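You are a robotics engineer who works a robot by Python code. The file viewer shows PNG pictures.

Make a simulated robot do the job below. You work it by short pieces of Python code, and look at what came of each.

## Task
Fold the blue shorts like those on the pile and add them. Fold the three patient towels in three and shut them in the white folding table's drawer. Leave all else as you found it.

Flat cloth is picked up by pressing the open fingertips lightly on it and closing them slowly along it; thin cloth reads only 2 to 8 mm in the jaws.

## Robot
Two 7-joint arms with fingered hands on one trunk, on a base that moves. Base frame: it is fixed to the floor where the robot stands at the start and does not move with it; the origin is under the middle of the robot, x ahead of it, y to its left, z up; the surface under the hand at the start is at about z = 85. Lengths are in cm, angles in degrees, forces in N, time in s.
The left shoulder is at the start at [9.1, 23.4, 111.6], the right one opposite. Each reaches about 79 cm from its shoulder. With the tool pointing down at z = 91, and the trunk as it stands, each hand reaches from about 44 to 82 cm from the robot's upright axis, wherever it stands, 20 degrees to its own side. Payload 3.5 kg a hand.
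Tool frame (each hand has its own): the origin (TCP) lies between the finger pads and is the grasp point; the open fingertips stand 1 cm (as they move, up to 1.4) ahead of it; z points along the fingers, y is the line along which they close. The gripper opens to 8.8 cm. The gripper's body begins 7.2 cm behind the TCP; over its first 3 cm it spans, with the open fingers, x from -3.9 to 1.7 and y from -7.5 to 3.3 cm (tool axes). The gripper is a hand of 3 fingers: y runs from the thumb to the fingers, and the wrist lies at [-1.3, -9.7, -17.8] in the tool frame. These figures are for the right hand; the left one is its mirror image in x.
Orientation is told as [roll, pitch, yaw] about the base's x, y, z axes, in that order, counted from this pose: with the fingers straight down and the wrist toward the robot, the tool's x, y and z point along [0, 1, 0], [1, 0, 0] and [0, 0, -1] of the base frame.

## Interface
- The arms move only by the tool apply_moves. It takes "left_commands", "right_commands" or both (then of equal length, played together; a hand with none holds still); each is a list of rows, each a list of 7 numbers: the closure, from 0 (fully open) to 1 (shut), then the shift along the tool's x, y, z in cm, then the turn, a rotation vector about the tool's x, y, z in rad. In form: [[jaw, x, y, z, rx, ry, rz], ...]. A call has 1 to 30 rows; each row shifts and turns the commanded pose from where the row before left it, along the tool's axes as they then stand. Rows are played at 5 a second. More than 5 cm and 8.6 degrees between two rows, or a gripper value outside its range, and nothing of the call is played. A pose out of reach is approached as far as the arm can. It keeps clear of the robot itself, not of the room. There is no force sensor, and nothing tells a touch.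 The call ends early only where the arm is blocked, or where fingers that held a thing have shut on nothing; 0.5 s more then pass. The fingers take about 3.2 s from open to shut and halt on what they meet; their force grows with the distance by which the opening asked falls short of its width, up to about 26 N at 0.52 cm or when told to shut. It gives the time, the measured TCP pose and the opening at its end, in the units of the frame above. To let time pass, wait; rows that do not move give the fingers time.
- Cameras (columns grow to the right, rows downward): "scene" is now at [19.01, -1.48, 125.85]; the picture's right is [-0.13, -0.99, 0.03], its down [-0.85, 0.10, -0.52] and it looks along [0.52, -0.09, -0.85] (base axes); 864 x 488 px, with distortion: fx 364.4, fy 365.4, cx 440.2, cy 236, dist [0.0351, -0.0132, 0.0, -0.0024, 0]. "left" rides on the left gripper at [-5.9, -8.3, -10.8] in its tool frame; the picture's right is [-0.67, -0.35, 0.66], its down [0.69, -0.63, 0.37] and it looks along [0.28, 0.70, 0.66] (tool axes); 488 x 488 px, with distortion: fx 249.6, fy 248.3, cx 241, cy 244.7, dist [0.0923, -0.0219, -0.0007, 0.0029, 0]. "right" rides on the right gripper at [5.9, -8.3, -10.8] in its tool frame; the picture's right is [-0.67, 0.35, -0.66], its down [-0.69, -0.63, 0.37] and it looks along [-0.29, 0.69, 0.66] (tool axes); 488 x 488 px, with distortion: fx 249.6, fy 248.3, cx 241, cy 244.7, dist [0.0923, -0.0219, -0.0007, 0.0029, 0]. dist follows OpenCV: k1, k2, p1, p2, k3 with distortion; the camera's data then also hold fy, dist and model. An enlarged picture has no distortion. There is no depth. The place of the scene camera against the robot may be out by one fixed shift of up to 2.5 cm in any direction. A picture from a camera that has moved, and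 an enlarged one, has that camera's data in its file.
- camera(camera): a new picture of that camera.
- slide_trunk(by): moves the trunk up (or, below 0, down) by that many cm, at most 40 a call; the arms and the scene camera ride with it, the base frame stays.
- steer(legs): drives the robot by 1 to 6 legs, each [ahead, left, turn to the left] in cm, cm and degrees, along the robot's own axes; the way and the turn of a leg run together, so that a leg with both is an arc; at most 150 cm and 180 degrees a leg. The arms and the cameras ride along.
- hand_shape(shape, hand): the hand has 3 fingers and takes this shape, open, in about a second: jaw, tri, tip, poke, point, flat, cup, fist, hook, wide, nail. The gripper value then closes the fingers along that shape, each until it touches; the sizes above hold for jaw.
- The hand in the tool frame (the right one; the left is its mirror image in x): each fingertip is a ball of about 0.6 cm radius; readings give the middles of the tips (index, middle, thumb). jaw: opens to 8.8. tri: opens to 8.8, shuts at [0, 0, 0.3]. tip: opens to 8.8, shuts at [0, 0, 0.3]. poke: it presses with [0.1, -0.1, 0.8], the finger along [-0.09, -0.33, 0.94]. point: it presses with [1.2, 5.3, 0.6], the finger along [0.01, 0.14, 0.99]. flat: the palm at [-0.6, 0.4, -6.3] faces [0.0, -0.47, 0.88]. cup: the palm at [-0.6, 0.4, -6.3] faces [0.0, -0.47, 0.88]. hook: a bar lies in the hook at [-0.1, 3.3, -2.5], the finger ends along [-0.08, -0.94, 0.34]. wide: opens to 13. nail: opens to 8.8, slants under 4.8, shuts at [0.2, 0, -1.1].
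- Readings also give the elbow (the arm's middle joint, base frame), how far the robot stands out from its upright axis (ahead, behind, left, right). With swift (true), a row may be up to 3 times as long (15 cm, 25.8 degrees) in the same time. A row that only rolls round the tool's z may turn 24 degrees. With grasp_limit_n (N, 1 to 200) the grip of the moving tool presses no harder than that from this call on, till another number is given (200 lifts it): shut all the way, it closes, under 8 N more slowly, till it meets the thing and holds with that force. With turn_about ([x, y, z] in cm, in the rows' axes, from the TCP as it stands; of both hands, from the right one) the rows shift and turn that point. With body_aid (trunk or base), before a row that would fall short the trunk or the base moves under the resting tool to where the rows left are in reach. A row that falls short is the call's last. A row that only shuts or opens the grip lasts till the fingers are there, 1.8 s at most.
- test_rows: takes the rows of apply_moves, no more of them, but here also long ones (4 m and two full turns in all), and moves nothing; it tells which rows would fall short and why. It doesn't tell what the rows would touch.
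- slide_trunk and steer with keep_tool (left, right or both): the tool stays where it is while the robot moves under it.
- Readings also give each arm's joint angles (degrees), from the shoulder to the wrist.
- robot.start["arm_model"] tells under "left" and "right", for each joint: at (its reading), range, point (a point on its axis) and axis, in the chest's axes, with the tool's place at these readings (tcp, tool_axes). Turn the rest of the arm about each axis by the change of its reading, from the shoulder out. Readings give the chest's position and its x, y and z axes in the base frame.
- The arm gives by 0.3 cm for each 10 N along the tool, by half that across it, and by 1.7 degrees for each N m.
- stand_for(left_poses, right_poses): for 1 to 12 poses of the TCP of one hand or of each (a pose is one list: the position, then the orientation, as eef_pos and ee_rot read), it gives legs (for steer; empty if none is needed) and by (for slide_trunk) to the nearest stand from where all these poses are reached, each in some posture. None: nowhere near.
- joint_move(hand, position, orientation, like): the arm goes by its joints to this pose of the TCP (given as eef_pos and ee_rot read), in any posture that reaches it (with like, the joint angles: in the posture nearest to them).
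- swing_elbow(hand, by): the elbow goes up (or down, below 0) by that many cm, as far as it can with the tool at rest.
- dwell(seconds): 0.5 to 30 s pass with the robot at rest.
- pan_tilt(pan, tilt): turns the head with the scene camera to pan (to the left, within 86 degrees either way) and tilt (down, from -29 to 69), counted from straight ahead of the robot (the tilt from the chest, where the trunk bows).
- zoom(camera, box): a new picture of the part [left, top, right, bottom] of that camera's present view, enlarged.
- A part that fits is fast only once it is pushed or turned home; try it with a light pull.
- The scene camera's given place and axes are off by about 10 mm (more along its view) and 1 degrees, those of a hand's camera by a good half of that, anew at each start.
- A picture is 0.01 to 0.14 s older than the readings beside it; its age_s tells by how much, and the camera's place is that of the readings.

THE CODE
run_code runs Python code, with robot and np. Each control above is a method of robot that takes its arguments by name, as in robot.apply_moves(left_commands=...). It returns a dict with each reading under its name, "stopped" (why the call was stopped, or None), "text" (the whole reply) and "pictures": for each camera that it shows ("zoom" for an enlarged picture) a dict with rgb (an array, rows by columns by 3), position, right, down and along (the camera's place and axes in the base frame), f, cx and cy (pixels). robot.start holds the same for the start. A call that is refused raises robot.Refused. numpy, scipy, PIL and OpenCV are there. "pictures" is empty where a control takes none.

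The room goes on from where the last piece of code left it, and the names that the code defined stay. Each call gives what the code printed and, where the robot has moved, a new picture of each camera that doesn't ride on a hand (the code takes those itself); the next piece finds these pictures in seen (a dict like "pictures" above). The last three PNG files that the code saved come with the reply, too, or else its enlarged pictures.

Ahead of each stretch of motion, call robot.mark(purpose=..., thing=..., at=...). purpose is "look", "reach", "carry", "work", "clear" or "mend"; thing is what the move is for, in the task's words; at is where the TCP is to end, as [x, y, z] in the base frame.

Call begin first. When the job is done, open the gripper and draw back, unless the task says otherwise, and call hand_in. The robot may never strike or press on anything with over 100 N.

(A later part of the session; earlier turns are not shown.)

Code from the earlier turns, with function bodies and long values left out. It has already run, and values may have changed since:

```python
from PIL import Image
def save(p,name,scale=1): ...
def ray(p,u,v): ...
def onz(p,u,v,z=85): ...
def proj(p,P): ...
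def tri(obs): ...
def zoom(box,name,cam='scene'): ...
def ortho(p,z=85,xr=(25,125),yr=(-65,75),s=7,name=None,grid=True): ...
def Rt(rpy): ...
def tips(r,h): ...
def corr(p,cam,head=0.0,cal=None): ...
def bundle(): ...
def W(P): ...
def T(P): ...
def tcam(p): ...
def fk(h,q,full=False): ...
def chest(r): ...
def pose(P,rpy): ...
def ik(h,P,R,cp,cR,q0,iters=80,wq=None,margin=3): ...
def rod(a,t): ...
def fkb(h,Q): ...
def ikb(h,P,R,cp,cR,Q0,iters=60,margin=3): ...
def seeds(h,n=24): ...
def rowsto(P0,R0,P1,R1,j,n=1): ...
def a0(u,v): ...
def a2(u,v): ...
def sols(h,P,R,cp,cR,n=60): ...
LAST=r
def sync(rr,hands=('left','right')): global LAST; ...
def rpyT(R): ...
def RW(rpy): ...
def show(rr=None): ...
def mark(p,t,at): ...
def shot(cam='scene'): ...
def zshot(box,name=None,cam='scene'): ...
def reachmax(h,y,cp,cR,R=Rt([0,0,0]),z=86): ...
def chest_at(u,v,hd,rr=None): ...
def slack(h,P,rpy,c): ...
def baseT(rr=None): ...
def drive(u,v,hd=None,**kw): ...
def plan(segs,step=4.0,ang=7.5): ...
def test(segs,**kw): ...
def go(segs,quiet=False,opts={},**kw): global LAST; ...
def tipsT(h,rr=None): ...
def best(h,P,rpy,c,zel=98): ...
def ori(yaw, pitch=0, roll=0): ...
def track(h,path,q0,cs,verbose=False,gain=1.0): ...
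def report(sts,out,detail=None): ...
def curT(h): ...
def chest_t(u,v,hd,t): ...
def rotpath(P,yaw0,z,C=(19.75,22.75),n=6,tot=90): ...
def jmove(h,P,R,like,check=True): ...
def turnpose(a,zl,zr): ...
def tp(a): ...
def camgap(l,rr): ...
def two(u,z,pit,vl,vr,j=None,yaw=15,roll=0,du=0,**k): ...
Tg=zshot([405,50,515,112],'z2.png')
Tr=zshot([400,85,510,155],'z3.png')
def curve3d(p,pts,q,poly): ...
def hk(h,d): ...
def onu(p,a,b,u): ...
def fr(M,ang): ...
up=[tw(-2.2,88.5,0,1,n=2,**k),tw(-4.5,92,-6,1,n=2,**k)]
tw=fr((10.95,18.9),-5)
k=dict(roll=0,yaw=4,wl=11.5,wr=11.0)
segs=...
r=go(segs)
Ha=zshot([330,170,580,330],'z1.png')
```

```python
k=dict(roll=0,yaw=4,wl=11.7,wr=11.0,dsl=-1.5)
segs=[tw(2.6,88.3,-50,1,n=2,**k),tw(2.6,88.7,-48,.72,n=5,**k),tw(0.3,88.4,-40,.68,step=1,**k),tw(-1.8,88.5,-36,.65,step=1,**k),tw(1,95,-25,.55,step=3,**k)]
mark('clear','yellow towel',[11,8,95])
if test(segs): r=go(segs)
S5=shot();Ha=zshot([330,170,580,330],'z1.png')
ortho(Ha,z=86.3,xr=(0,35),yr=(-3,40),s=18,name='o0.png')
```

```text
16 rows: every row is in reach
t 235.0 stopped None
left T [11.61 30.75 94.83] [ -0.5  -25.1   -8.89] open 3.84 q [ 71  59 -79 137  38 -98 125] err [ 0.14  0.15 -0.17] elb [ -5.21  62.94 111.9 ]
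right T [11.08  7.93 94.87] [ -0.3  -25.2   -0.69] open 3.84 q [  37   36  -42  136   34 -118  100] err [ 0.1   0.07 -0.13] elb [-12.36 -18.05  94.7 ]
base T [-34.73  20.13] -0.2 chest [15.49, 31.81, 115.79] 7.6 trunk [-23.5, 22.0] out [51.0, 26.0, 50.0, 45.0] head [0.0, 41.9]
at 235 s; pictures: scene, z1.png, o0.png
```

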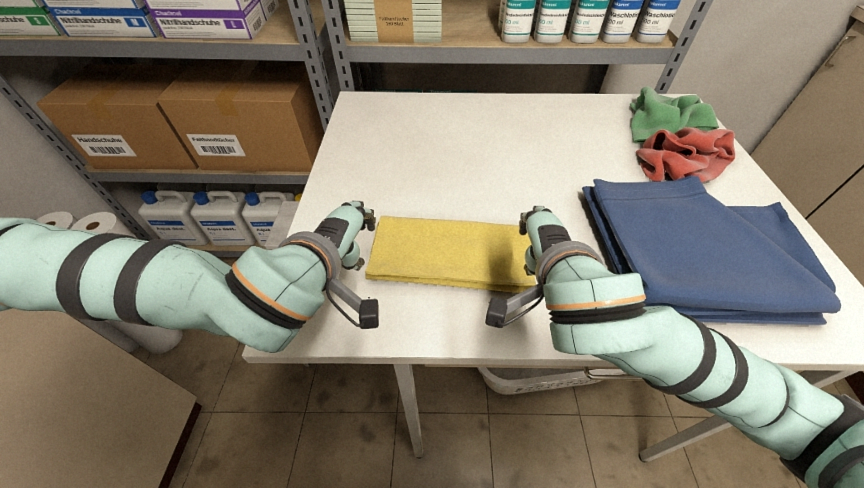

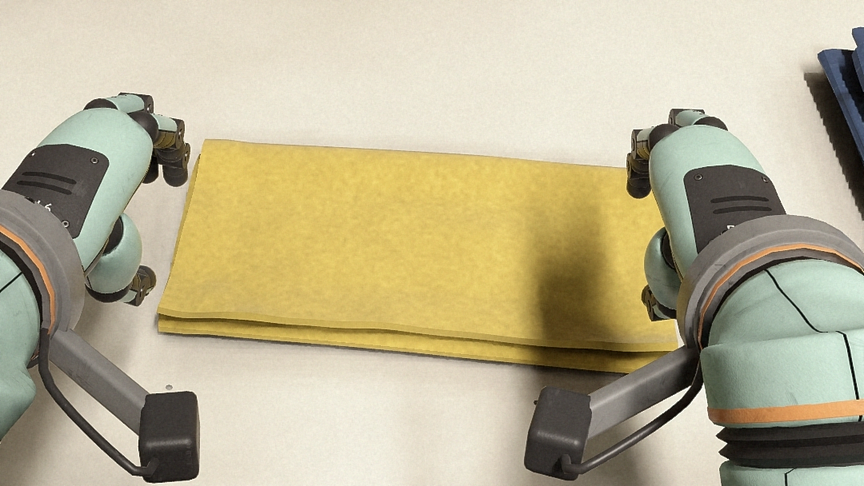

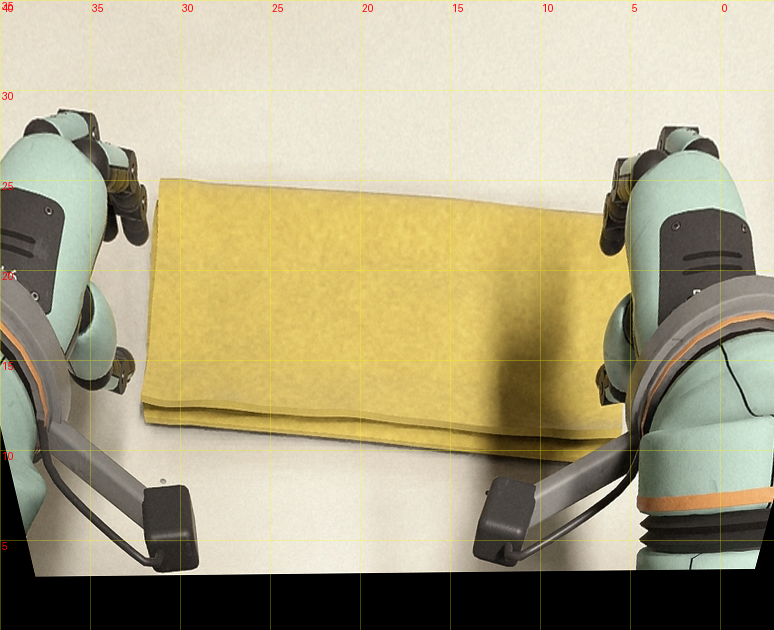

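```python
Tr2=zshot([625,118,745,190],'z1.png');Tg2=zshot([618,80,728,145],'z2.png')
for n in('z1.png','z2.png'):
    im=Image.open(n);im.resize((int(im.width*1.5),int(im.height*1.5)),Image.LANCZOS).save(n)
save(Tr,'z3.png',1.5)
```

```text
at 235 s; pictures: z1.png, z2.png, z3.png
```

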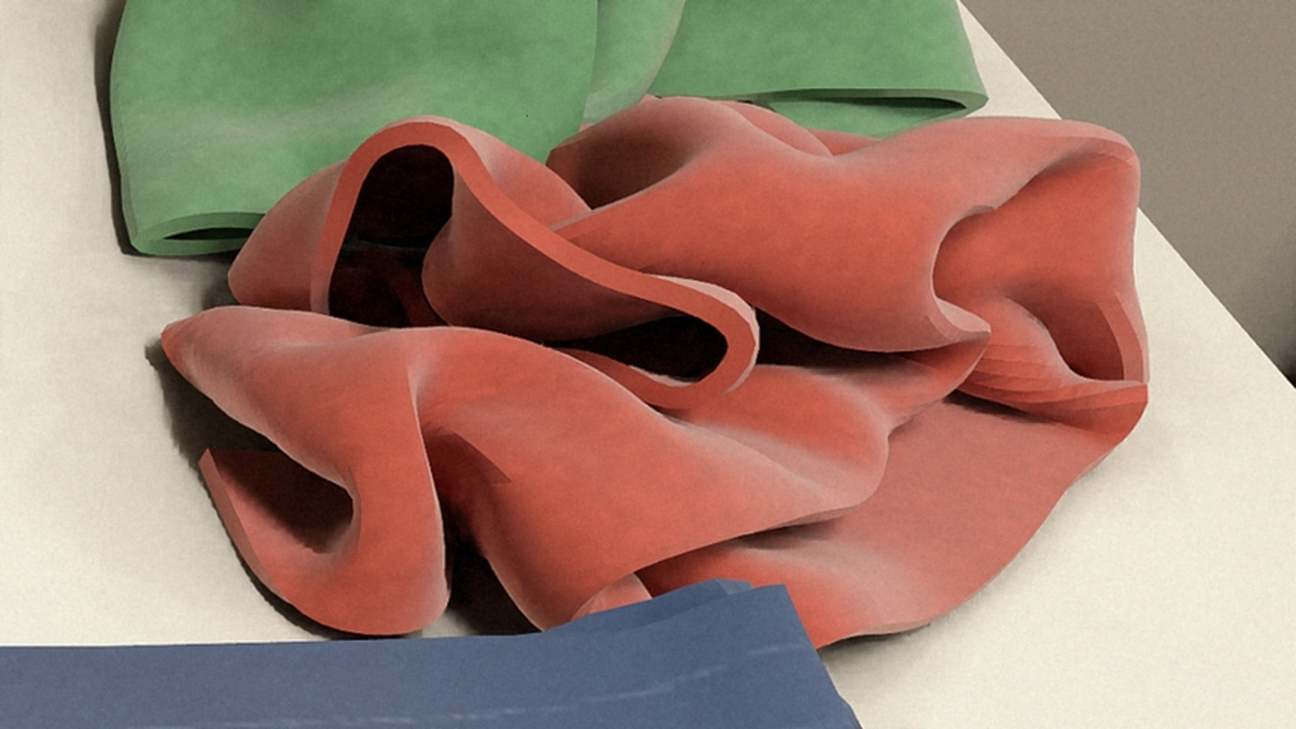

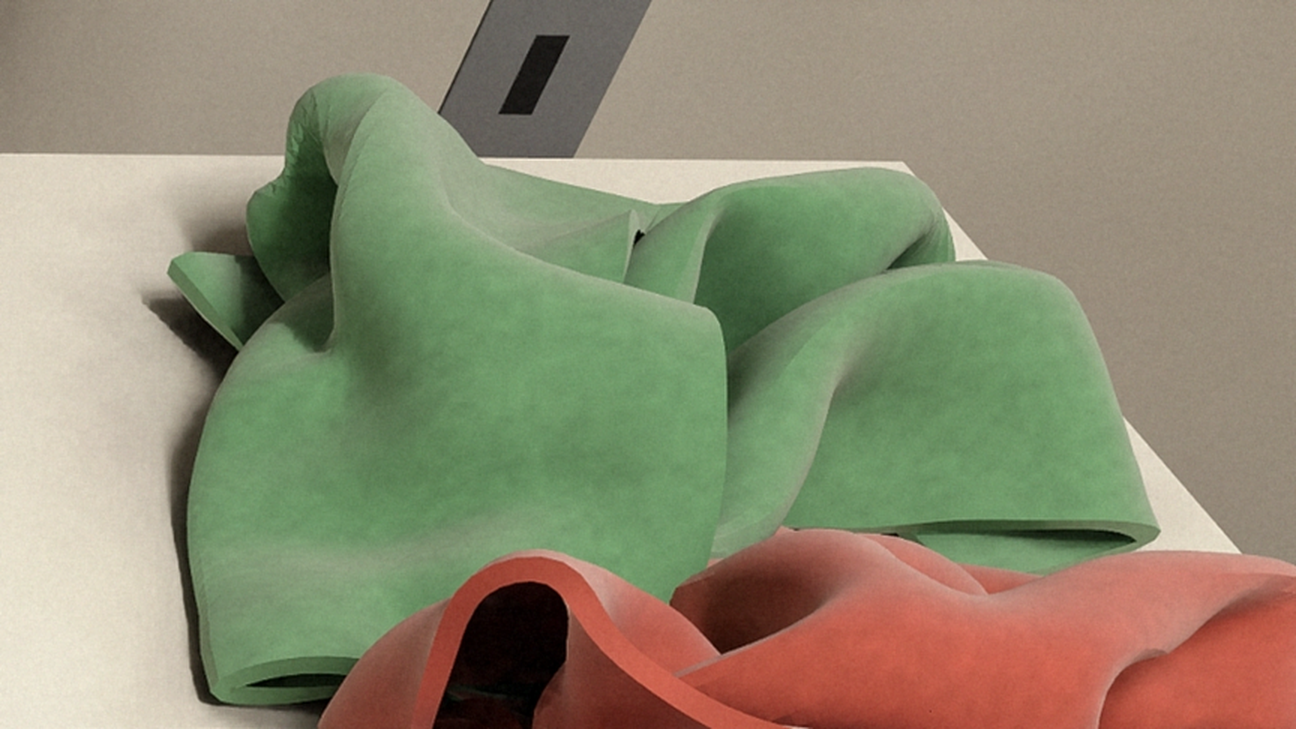

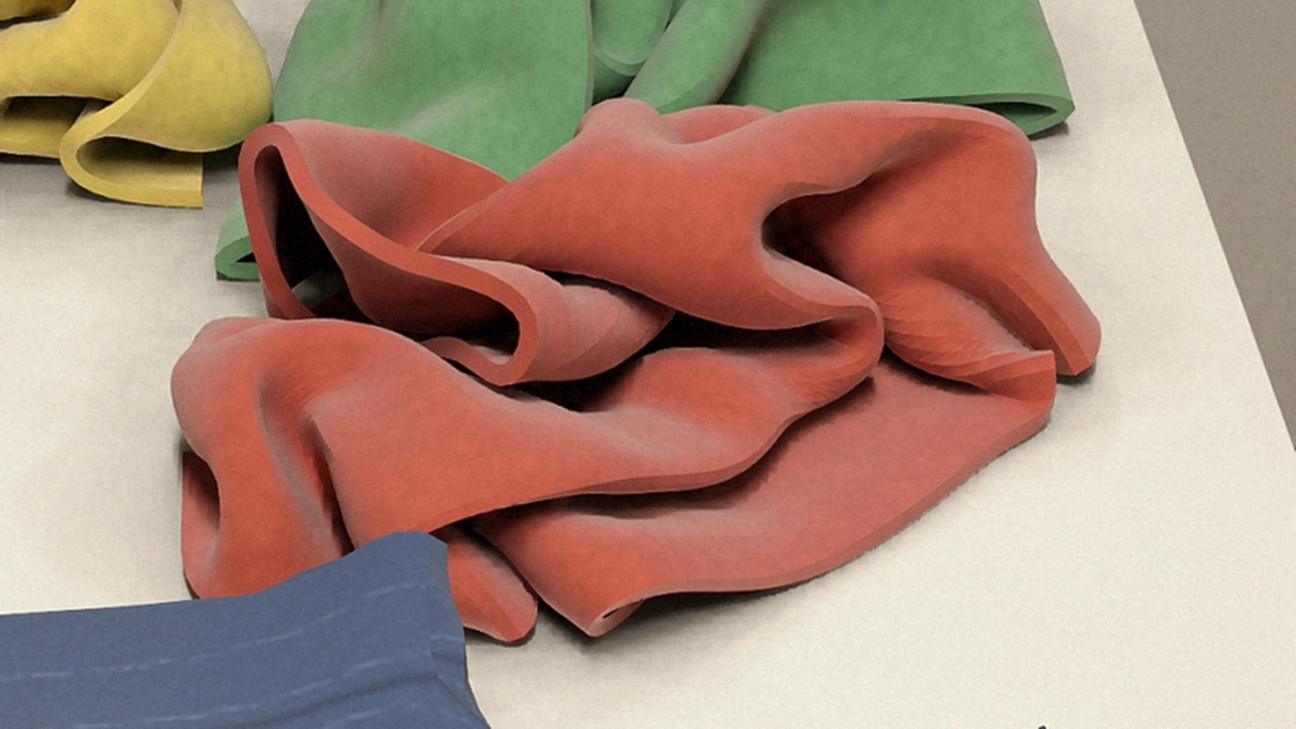

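```python
print('R corner',tri([(Tr2,205/1.5,452/1.5),(Tr,183/1.5,452/1.5)]),'overhang',tri([(Tr2,163/1.5,335/1.5),(Tr,172/1.5,375/1.5)]))
print('R tip right',tri([(Tr2,1146/1.5,385/1.5),(Tr,1053/1.5,351/1.5)]))
print('G tip',tri([(Tg2,168/1.5,268/1.5),(Tg,162,200)]))
sync(LAST)
mark('reach','red towel',[38,-15,100])
segs=[dict(l=([22,36,104],ori(-40,-20),.6),r=([21,4,104],ori(20,-15),.55))]
if test(segs): r=go(segs)
if r['right_elbow'][2]<108:
    r=robot.swing_elbow(hand='right',by=float(round(114-r['right_elbow'][2])));sync(r)
if min(r['left_elbow'][2],r['right_elbow'][2])>103:
    r=drive(-27,-24);show()
r=robot.pan_tilt(pan=-5,tilt=36);sync(r)
S5=shot()
```

```text
R corner (array([ 42.42, -21.97,  84.98]), [np.float64(0.07510620331564631), np.float64(0.07510620331565832)]) overhang (array([ 45.36, -21.85,  85.35]), [np.float64(0.2521940541492751), np.float64(0.25219405414928936)])
R tip right (array([ 43.19, -41.21,  86.3 ]), [np.float64(0.04845571048068575), np.float64(0.048455710480680265)])
G tip (array([ 64.78, -26.65,  85.61]), [np.float64(0.129329860943709), np.float64(0.12932986094370585)])
5 rows: every row is in reach
t 237.3 stopped None
left T [ 21.94  35.92 103.98] [  0.2  -19.8  -39.99] open 3.47 q [102  77 -97 109  80 -21  37] err [-0.06 -0.08 -0.02] elb [ -9.22  65.79 125.5 ]
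right T [ 20.96   3.94 104.06] [  0.2  -15.    19.81] open 3.88 q [ 55  52 -27 115  73 -91  63] err [-0.04 -0.06  0.06] elb [ -7.17 -22.74 105.9 ]
base T [-34.73  20.13] -0.2 chest [15.55, 31.8, 115.76] 7.6 trunk [-23.5, 22.0] out [61.0, 26.0, 53.0, 50.0] head [0.0, 41.9]
t 241.3 stopped None
left T [ 29.69  -8.   103.95] [  0.1  -19.8  -39.99] open 3.47 q [102  76 -97 109  80 -21  37] err [0. 0. 0.] elb [ -1.44  21.65 125.5 ]
right T [ 28.78 -40.03 104.03] [  0.1  -15.    19.81] open 3.88 q [ 68  66 -48 115  72 -73  69] err [0. 0. 0.] elb [  0.12 -69.75 114.1 ]
base T [-26.95 -23.85] 0.0 chest [10.18, -12.49, 115.86] 7.5 trunk [-23.5, 21.9] out [61.0, 25.0, 54.0, 52.0] head [0.0, 41.9]
at 242 s; pictures: scene
```

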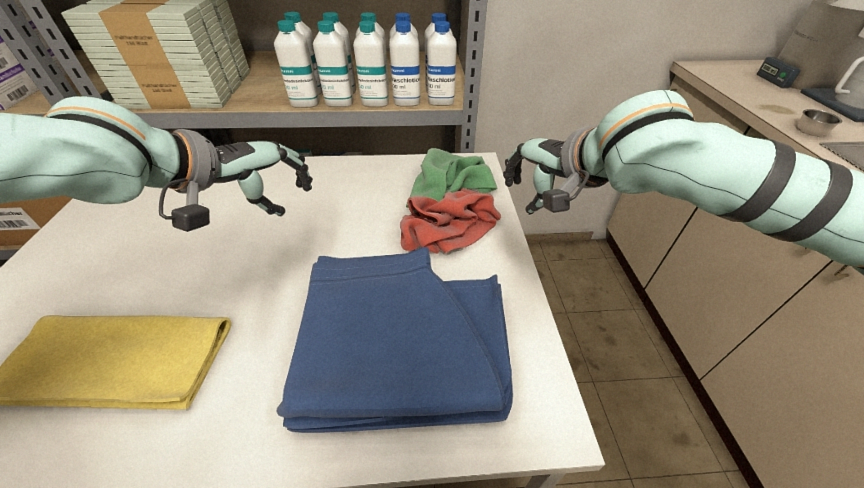

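```python
Tr3=zshot([390,182,515,260],'z1.png')
im=Image.open('z1.png');im.resize((1296,729),Image.LANCZOS).save('z1.png')
def zat(cam,P,half,name,sc=2):
    p=shot(cam);u,v=proj(p,P)[0];W_,H_=(864,488) if cam=='scene' else (488,488)
    a=int(np.clip(u-half,0,W_-2*half));b=int(np.clip(v-half,0,H_-2*half))
    z=zshot([a,b,a+2*half,b+2*half],None,cam);save(z,name,sc);return z
Lr=zat('left',[42,-30,87],80,'z2.png');Rr_=zat('right',[42,-32,87],100,'z3.png')
```

```text
at 242 s; pictures: z1.png, z2.png, z3.png
```

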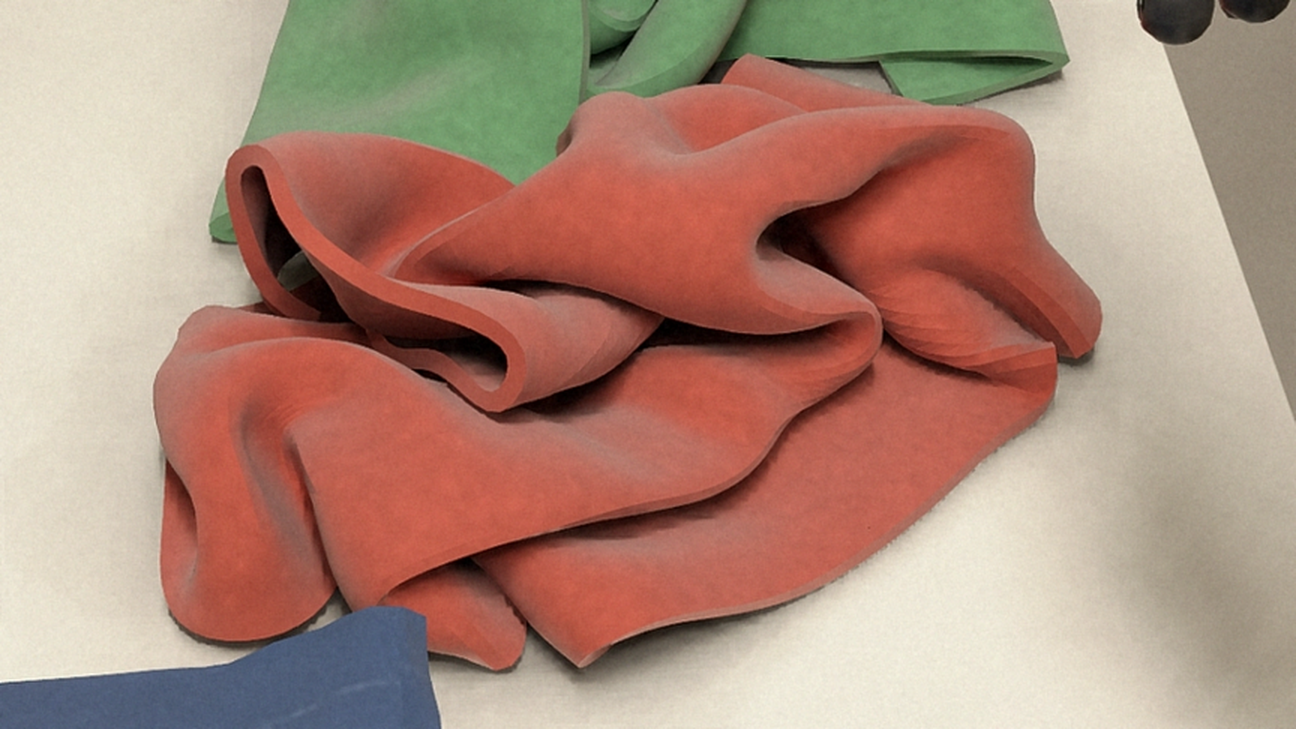

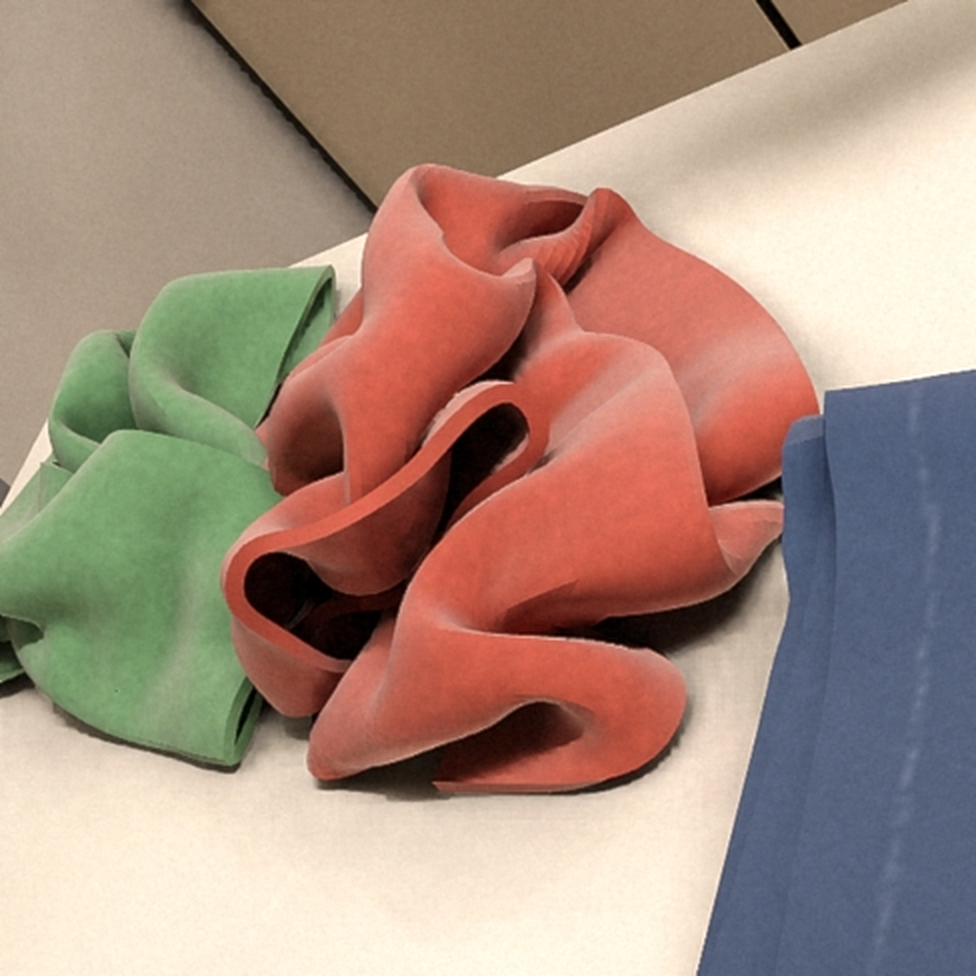

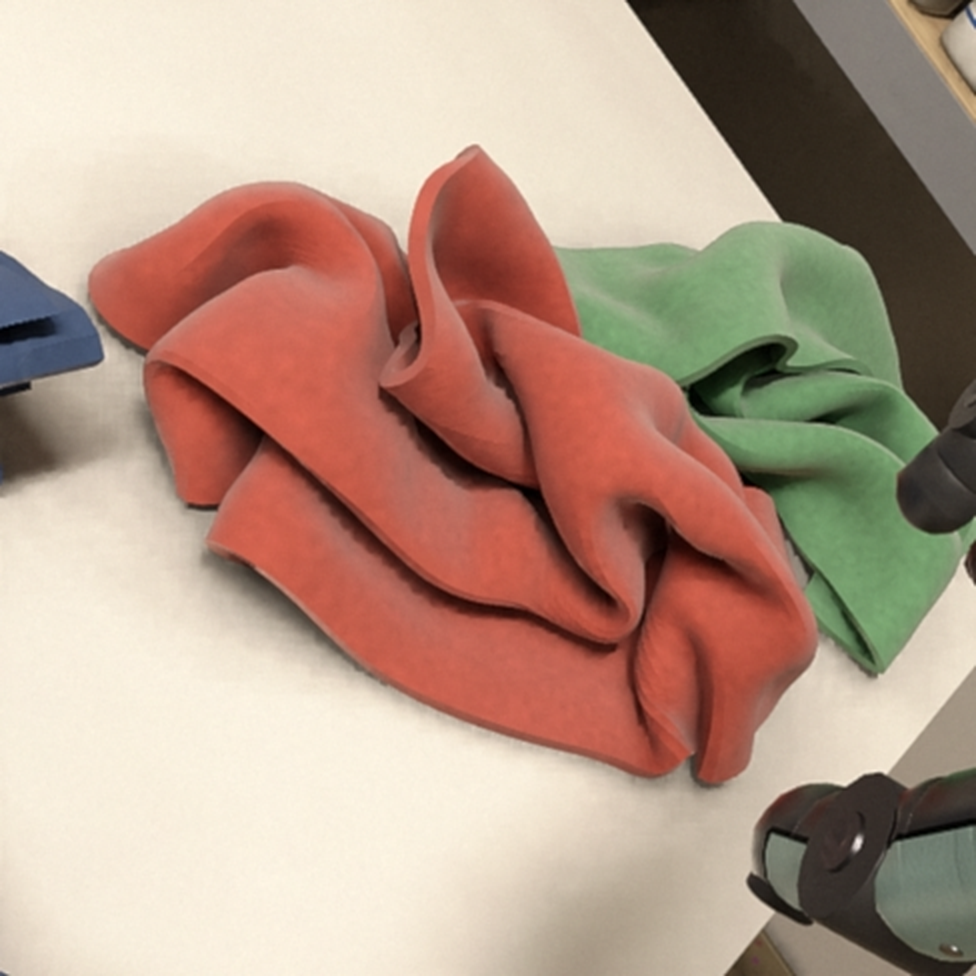

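```python
print('left corner',tri([(Lr,435/2,786/2),(Tr2,205/1.5,452/1.5),(Tr,183/1.5,452/1.5)]))
print('overhang tip',tri([(Lr,312/2,765/2),(Tr2,163/1.5,338/1.5)]))
print('U bend',tri([(Lr,685/2,690/2),(Tr2,400/1.5,632/1.5)]))
print('far corner',tri([(Tr3,747/1.5,56/1.5),(Rr_,760/2,488/2)]),onz(Tr3,747/1.5,56/1.5,85.6))
print('arch',tri([(Tr3,250/1.5,150/1.5),(Rr_,472/2,148/2),(Lr,235/2,555/2)]))
print('overhang edge',curve3d(Lr,[(380/2,765/2),(450/2,738/2),(520/2,705/2)],Tr2,np.array([(163,345),(200,385),(270,440),(340,490),(355,520)])/1.5))
Tr4=zshot([445,180,490,208],'z1.png')
Rr2=zat('right',[51,-36,86],40,'z2.png')
```

```text
left corner (array([ 42.41, -22.05,  85.11]), [np.float64(0.26064976485470004), np.float64(0.20332669329538158), np.float64(0.07090275699076772)])
overhang tip (array([ 52.52, -26.53,  80.23]), [np.float64(0.09758162248768237), np.float64(0.09758162248767968)])
U bend (array([ 37.7 , -24.95,  84.14]), [np.float64(0.2759274579548092), np.float64(0.2759274579548252)])
far corner (array([ 53.89, -35.73,  86.66]), [np.float64(0.09615592181571181), np.float64(0.09615592181571021)]) [ 55.16 -35.93  85.6 ]
arch (array([ 43.79, -24.18,  92.25]), [np.float64(0.25164035489647213), np.float64(0.1458776464758133), np.float64(0.18441824735392287)])
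overhang edge [[ 46.96 -24.62  82.85   0.  ]
 [ 44.33 -24.95  83.45   0.02]
 [ 43.5  -26.61  82.38   0.  ]]
at 242 s; pictures: z1.png, z2.png
```

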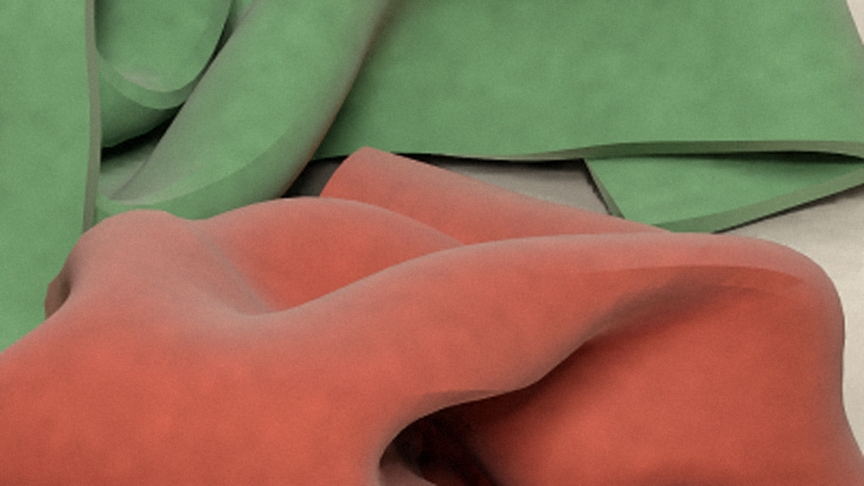

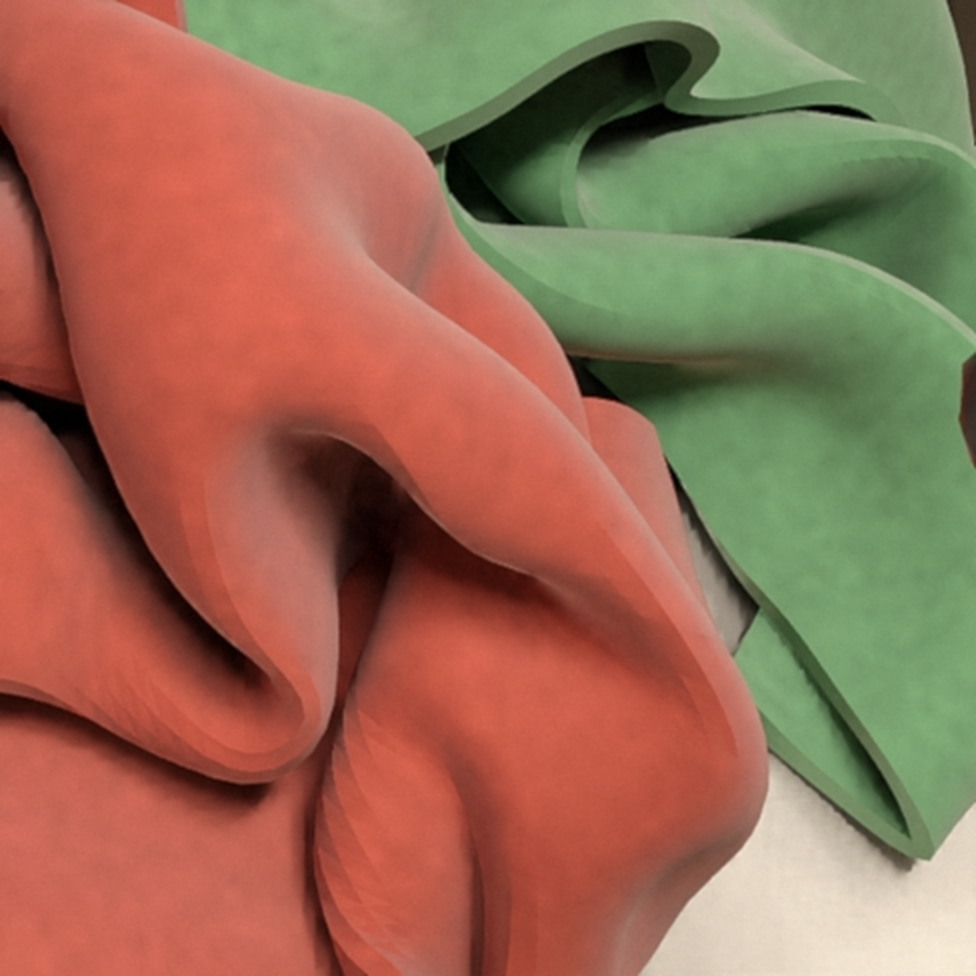

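```python
print(onz(Lr,435/2,783/2,85.4),onz(Lr,560/2,783/2,85.4),onz(Lr,500/2,755/2,85.4),onz(Tr2,205/1.5,452/1.5,85.4),onz(Tr,183/1.5,452/1.5,85.4))
sts=[(u,v,hd,t) for t in(5,0,-5) for u,v,hd in((-27,-24,0),(-24.5,-24,0),(-25,-15,-15))]
cs=[chest_t(*s) for s in sts]
path=[([30,-8,104],ori(-40,-20)),([40.8,-17,92],ori(-90,-8)),([40.8,-18.6,86.3],ori(-90,-6)),([40.8,-22.6,86.1],ori(-90,-6))]
report(sts,track('left',path,LAST['left_joint angles'],cs))
segs=[dict(l=(P,R,.68)) for P,R in path[1:]];test(segs)
```

```text
[ 42.41 -22.23  85.4 ] [ 39.02 -22.08  85.4 ] [ 40.85 -22.93  85.4 ] [ 41.77 -21.55  85.4 ] [ 41.95 -21.98  85.4 ]
(-27, -24, 0, 5) 36/124 X X X
(-24.5, -24, 0, 5) 29/124 X X X
(-25, -15, -15, 5) 17/124 18/111 21/108 23/108
(-27, -24, 0, 0) 32/121 X X X
(-24.5, -24, 0, 0) 26/121 16/108 19/106 9/106
(-25, -15, -15, 0) 14/121 18/109 21/106 28/105
(-27, -24, 0, -5) 29/116 14/105 18/102 22/102
(-24.5, -24, 0, -5) 23/116 14/105 18/101 26/101
(-25, -15, -15, -5) 12/116 16/107 20/103 27/102
11 rows: left hand would fall short: row 7, 8, 9, 10, 11 (row 7: the arm is stretched; short by 2.8 cm and 8.0 degrees; the last pose is in reach with the trunk moved by -20.0 cm; with body_aid the robot looks for a place from which the rows are in reach)
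at 242 s; pictures: scene
```

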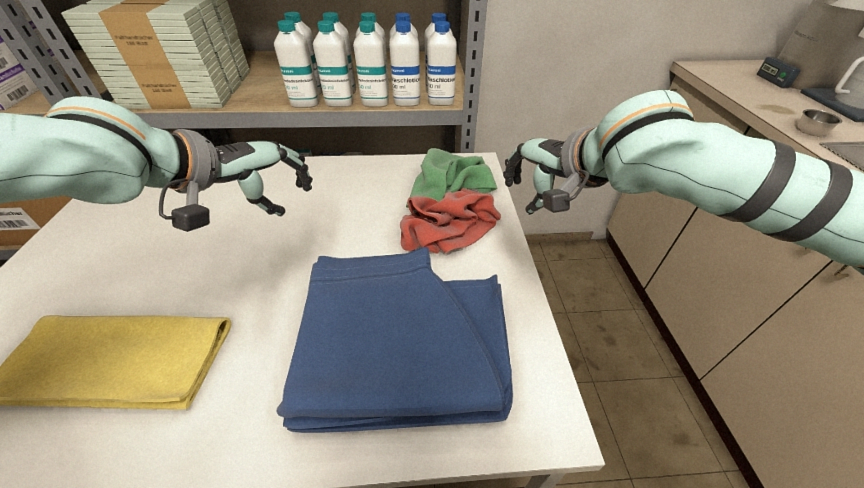

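```python
mark('reach','corner of the red towel',[40.6,-22.6,86.1])
r=robot.slide_trunk(by=-10,keep_tool='both');sync(r)
segs=[dict(l=([40.6,-15.5,93],ori(-90,-8),.66)),dict(l=([40.6,-18.2,86.5],ori(-90,-6),.66),step=2.5)]
if test(segs+[dict(l=([40.6,-22.6,86.1],None,None))]):
    r=go(segs);print(tipsT('left'))
    L1=zshot([150,130,410,390],'z1.png','left');im=Image.open('z1.png').resize((976,976),Image.LANCZOS).save('z1.png')
```

```text
12 rows: every row is in reach
t 248.1 stopped None
left T [ 40.6  -18.14  86.43] [ -0.1   -5.8  -90.09] open 3.01 q [ 95  30 -55  36 140 -92 -43] err [ 0.    0.06 -0.07] elb [ 14.08   2.22 102.7 ]
right T [ 28.8  -40.22 103.96] [  0.2  -15.    19.81] open 3.88 q [ 88  74 -41 120  94 -87  74] err [ 0.03 -0.05 -0.11] elb [  3.61 -70.26 108.9 ]
base T [-26.94 -23.83] 0.0 chest [14.18, -13.94, 105.03] 15.6 trunk [-13.5, 31.9] out [75.0, 25.0, 33.0, 53.0] head [-4.9, 36.1]
[[ 40.09 -20.29  86.31]
 [ 41.47 -20.29  86.33]
 [ 40.57 -15.98  85.94]]
at 248 s; pictures: scene, z1.png
```

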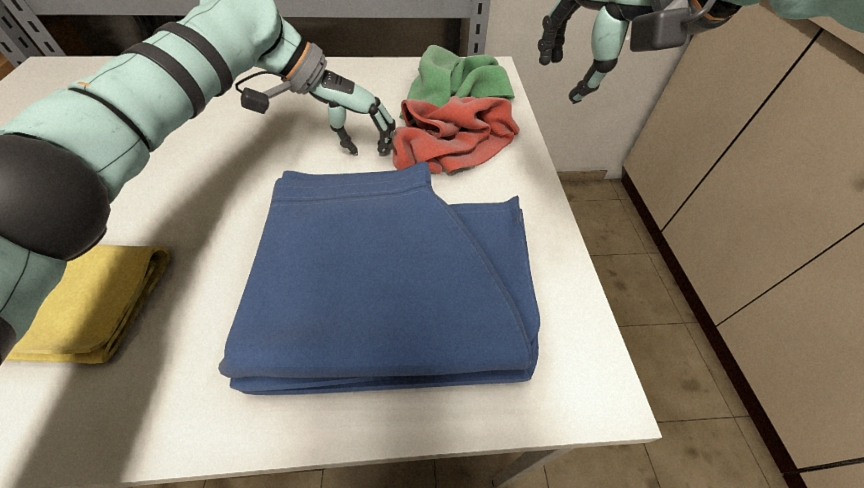

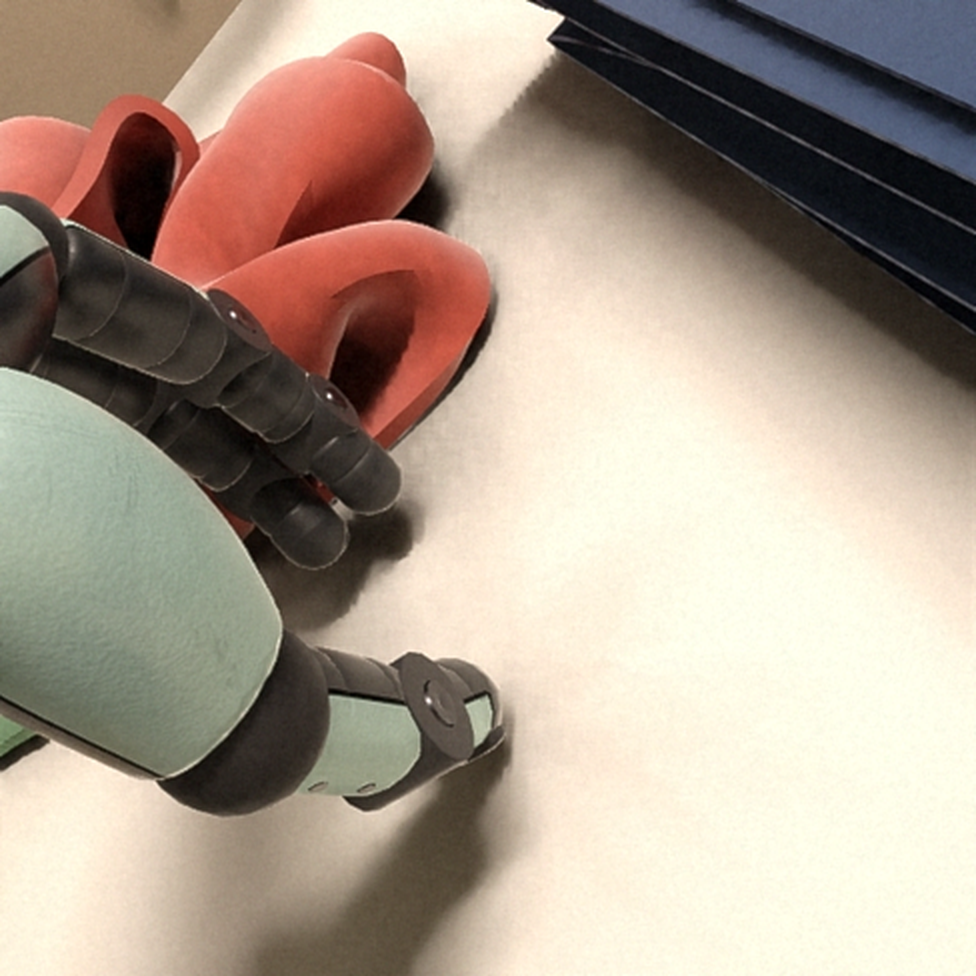

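```python
segs=[dict(l=([40.6,-19.5,86.75],ori(-90,-10),.66)),dict(l=([40.6,-22.3,86.6],ori(-90,-14),.66),step=1)]
r=go(segs);print(tipsT('left'))
L1=zshot([150,130,410,390],'z1.png','left');im=Image.open('z1.png').resize((976,976),Image.LANCZOS).save('z1.png')
Hs=zshot([340,110,440,180],'z2.png')
```

```text
t 249.3 stopped None
left T [ 40.66 -22.25  86.52] [ -0.3  -13.8  -89.99] open 3.01 q [ 94  25 -51  31 142 -89 -47] err [ 0.06  0.05 -0.08] elb [ 14.05  -0.09 101.81]
right T [ 28.8  -40.26 103.96] [  0.2  -15.    19.81] open 3.88 q [ 88  74 -41 120  94 -87  74] err [ 0.03 -0.09 -0.11] elb [  3.61 -70.26 108.9 ]
base T [-26.94 -23.83] 0.1 chest [14.17, -13.98, 105.03] 15.6 trunk [-13.5, 31.9] out [75.0, 25.0, 31.0, 53.0] head [-4.9, 36.1]
[[ 40.15 -24.38  86.7 ]
 [ 41.53 -24.38  86.72]
 [ 40.62 -20.17  85.73]]
at 249 s; pictures: scene, z1.png, z2.png
```

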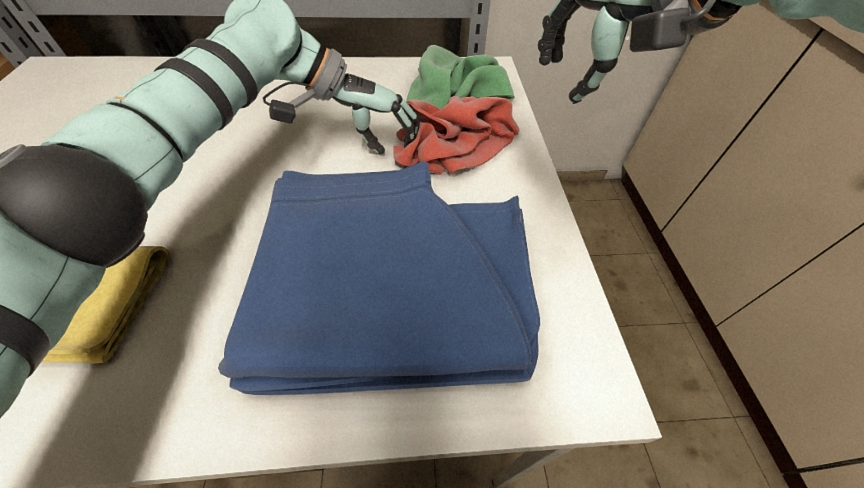

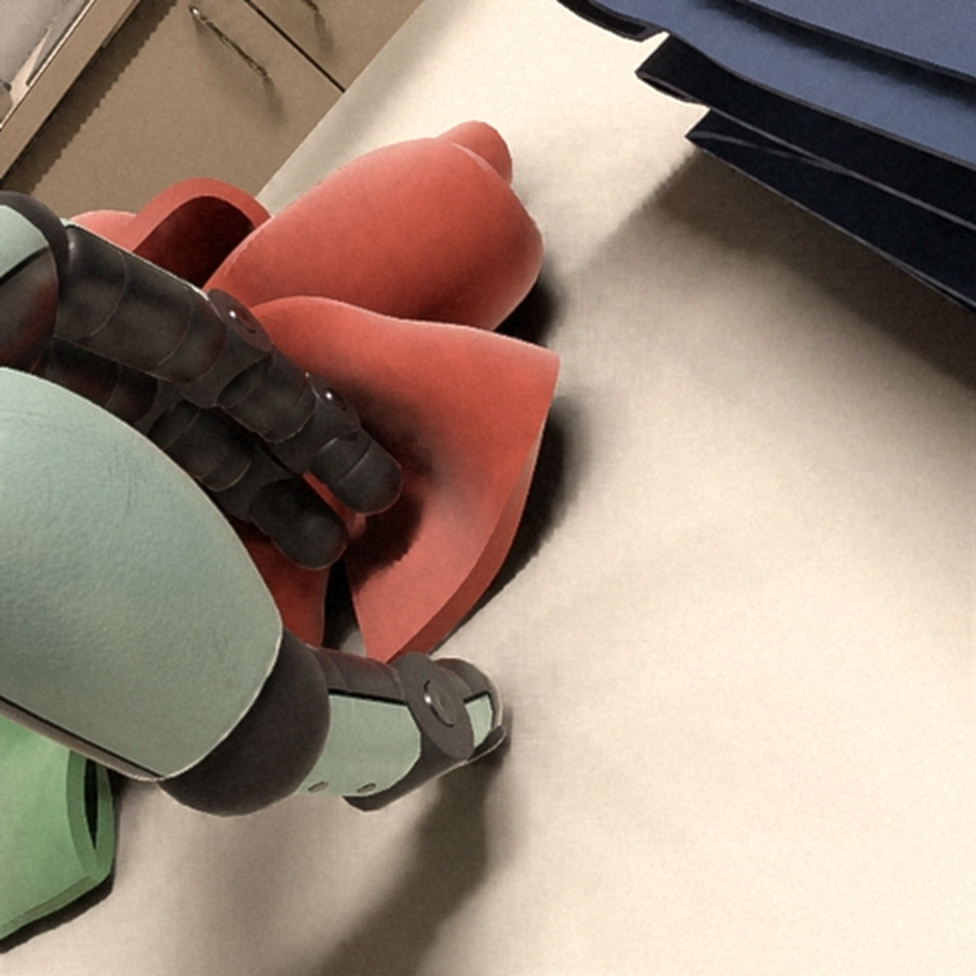

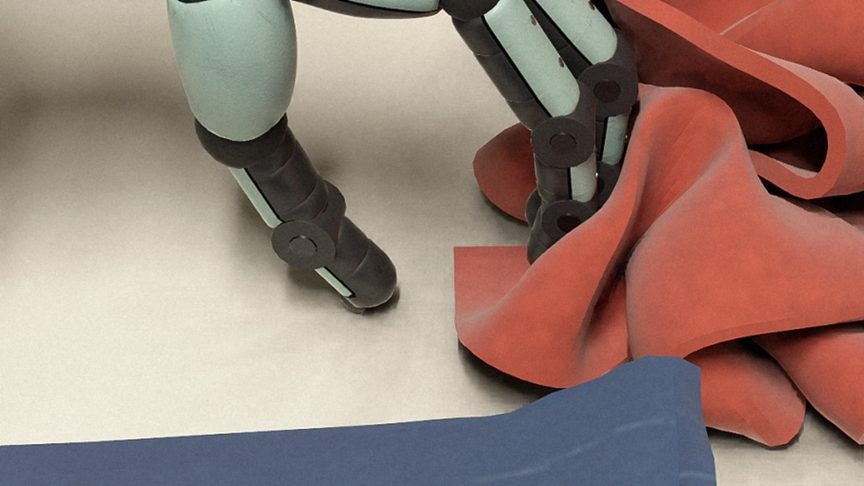

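```python
segs=[dict(l=([40.8,-23.0,86.0],ori(-93,-5),.66),n=2),dict(l=([40.8,-23.0,85.95],ori(-93,-7),1),n=9),dict(l=(None,None,1),n=2),dict(l=([40.8,-21,90],ori(-90,-10),1),n=3)]
if test(segs):
    r=go(segs,opts=dict(grasp_limit_n=14))
    L1=zshot([150,130,410,390],'z1.png','left');im=Image.open('z1.png').resize((976,976),Image.LANCZOS).save('z1.png')
    Hs=zshot([340,90,460,180],'z2.png')
```

```text
16 rows: left hand would fall short: row 2 (row 2: the arm is stretched; short by 0.3 cm and 2.0 degrees; another posture of the arm reaches the last pose; with body_aid the robot looks for a place from which the rows are in reach)
at 249 s; pictures: scene
```

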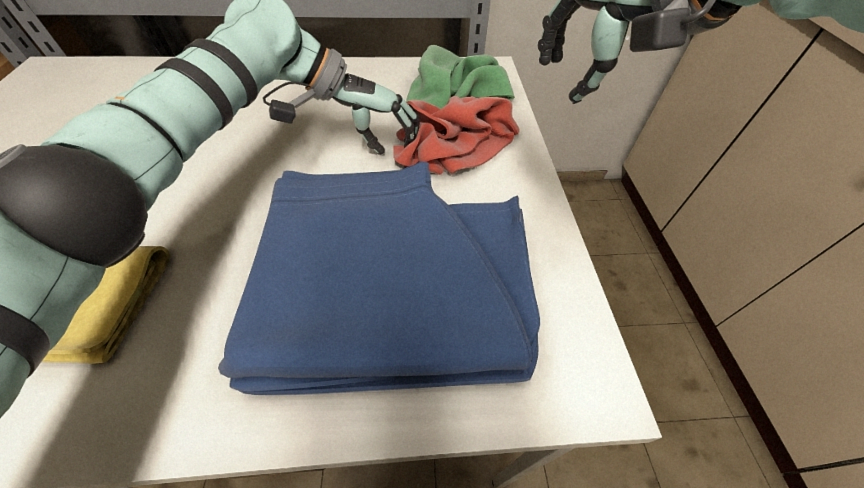

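```python
segs=[dict(l=([40.7,-23.0,86.0],ori(-87,-5),.66),n=2),dict(l=([40.7,-23.0,85.95],ori(-87,-7),1),n=9),dict(l=(None,None,1),n=2),dict(l=([40.7,-21,90],ori(-84,-10),1),n=3)]
if test(segs):
    r=go(segs,opts=dict(grasp_limit_n=14))
    L1=zshot([150,130,410,390],'z1.png','left');im=Image.open('z1.png').resize((976,976),Image.LANCZOS).save('z1.png')
    Hs=zshot([340,90,460,180],'z2.png')
```

```text
16 rows: every row is in reach
t 253.0 stopped None
left T [ 40.68 -20.94  89.84] [ -0.    -9.7  -83.89] open 0.71 q [ 95  32 -53  44 136 -84 -34] err [-0.02  0.06 -0.16] elb [ 13.96   3.33 103.2 ]
right T [ 28.81 -40.23 103.96] [  0.2  -15.    19.81] open 3.88 q [ 88  74 -41 120  94 -87  74] err [ 0.04 -0.06 -0.11] elb [  3.61 -70.26 108.9 ]
base T [-26.95 -23.83] 0.0 chest [14.18, -13.95, 105.03] 15.6 trunk [-13.5, 31.9] out [74.0, 25.0, 35.0, 53.0] head [-4.9, 36.1]
at 253 s; pictures: scene, z1.png, z2.png
```

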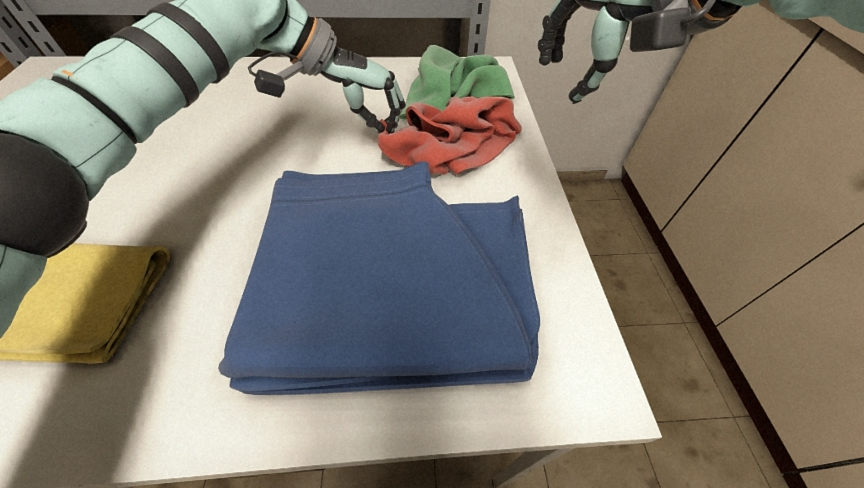

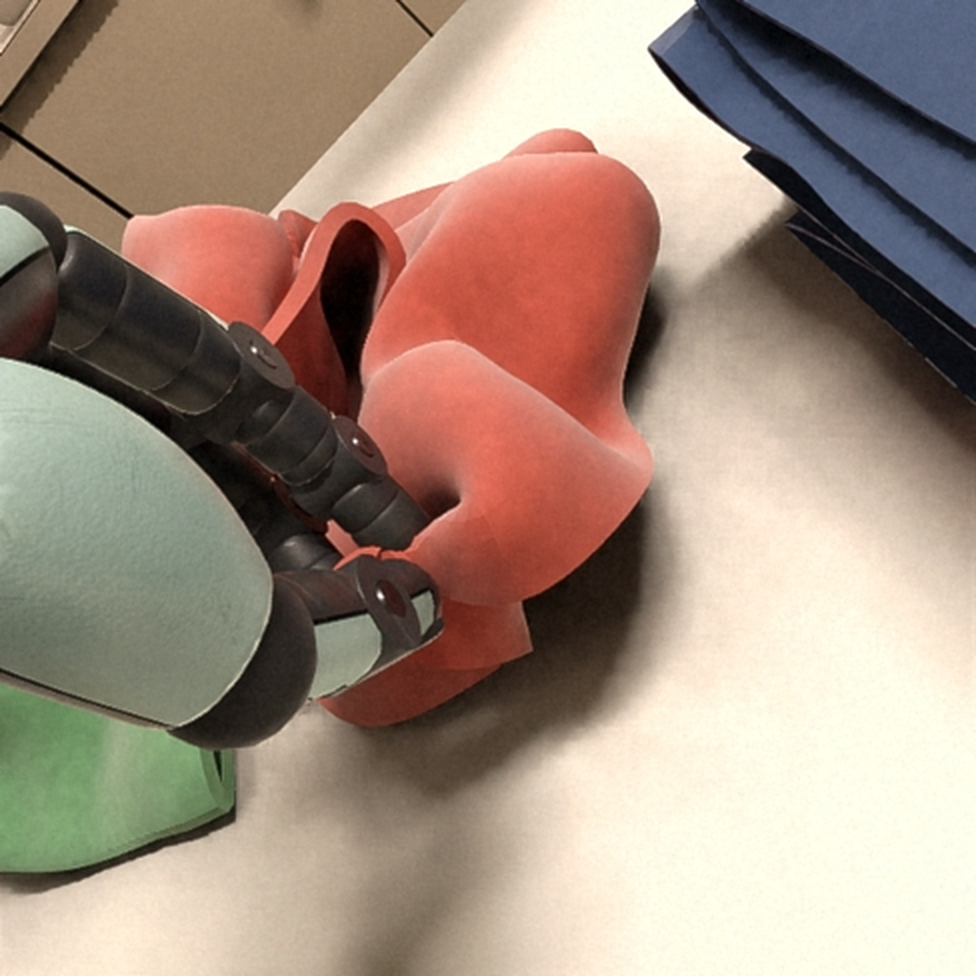

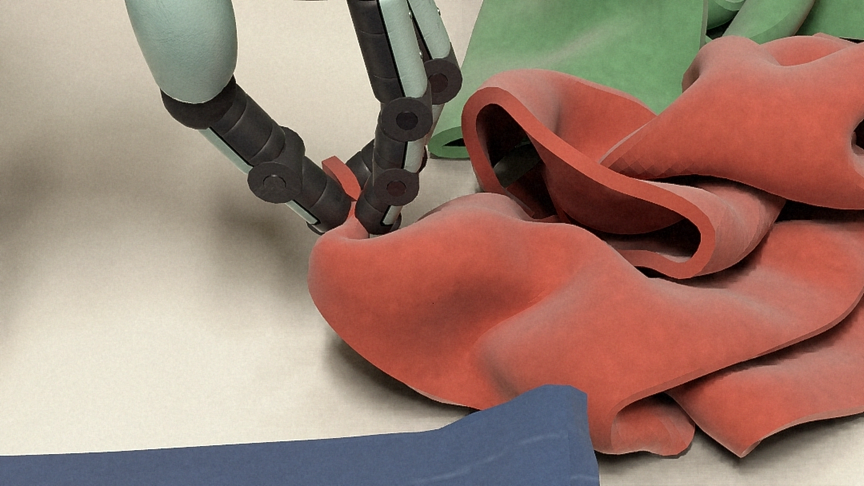

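```python
mark('carry','red towel, to spread it',[43,-8,135])
segs=[dict(l=([43,-18,101],ori(-60,-12),1),step=3),dict(l=([43,-10,122],ori(-15,-15),1),step=3.5)]
if test(segs):
    r=go(segs,quiet=True)
    r=robot.slide_trunk(by=13);sync(r);show()
r=robot.pan_tilt(pan=5,tilt=24);sync(r)
S5=shot();Ha=zshot([300,60,520,370],'z1.png')
```

```text
11 rows: every row is in reach
t 258.2 stopped None
left T [ 43.16 -10.06 134.82] [  0.1  -14.9  -14.99] open 0.47 q [115  31 -38  27  86 -88  29] err [0. 0. 0.] elb [  6.15   0.12 133.9 ]
right T [ 28.92 -40.18 116.81] [  0.2  -15.2   19.91] open 3.88 q [ 81  67 -49 109  88 -79  66] err [0. 0. 0.] elb [  0.11 -68.71 123.2 ]
base T [-26.95 -23.83] 0.0 chest [9.28, -12.44, 118.86] 5.8 trunk [-26.5, 18.9] out [74.0, 25.0, 31.0, 52.0] head [-4.9, 36.1]
at 260 s; pictures: scene, z1.png
```

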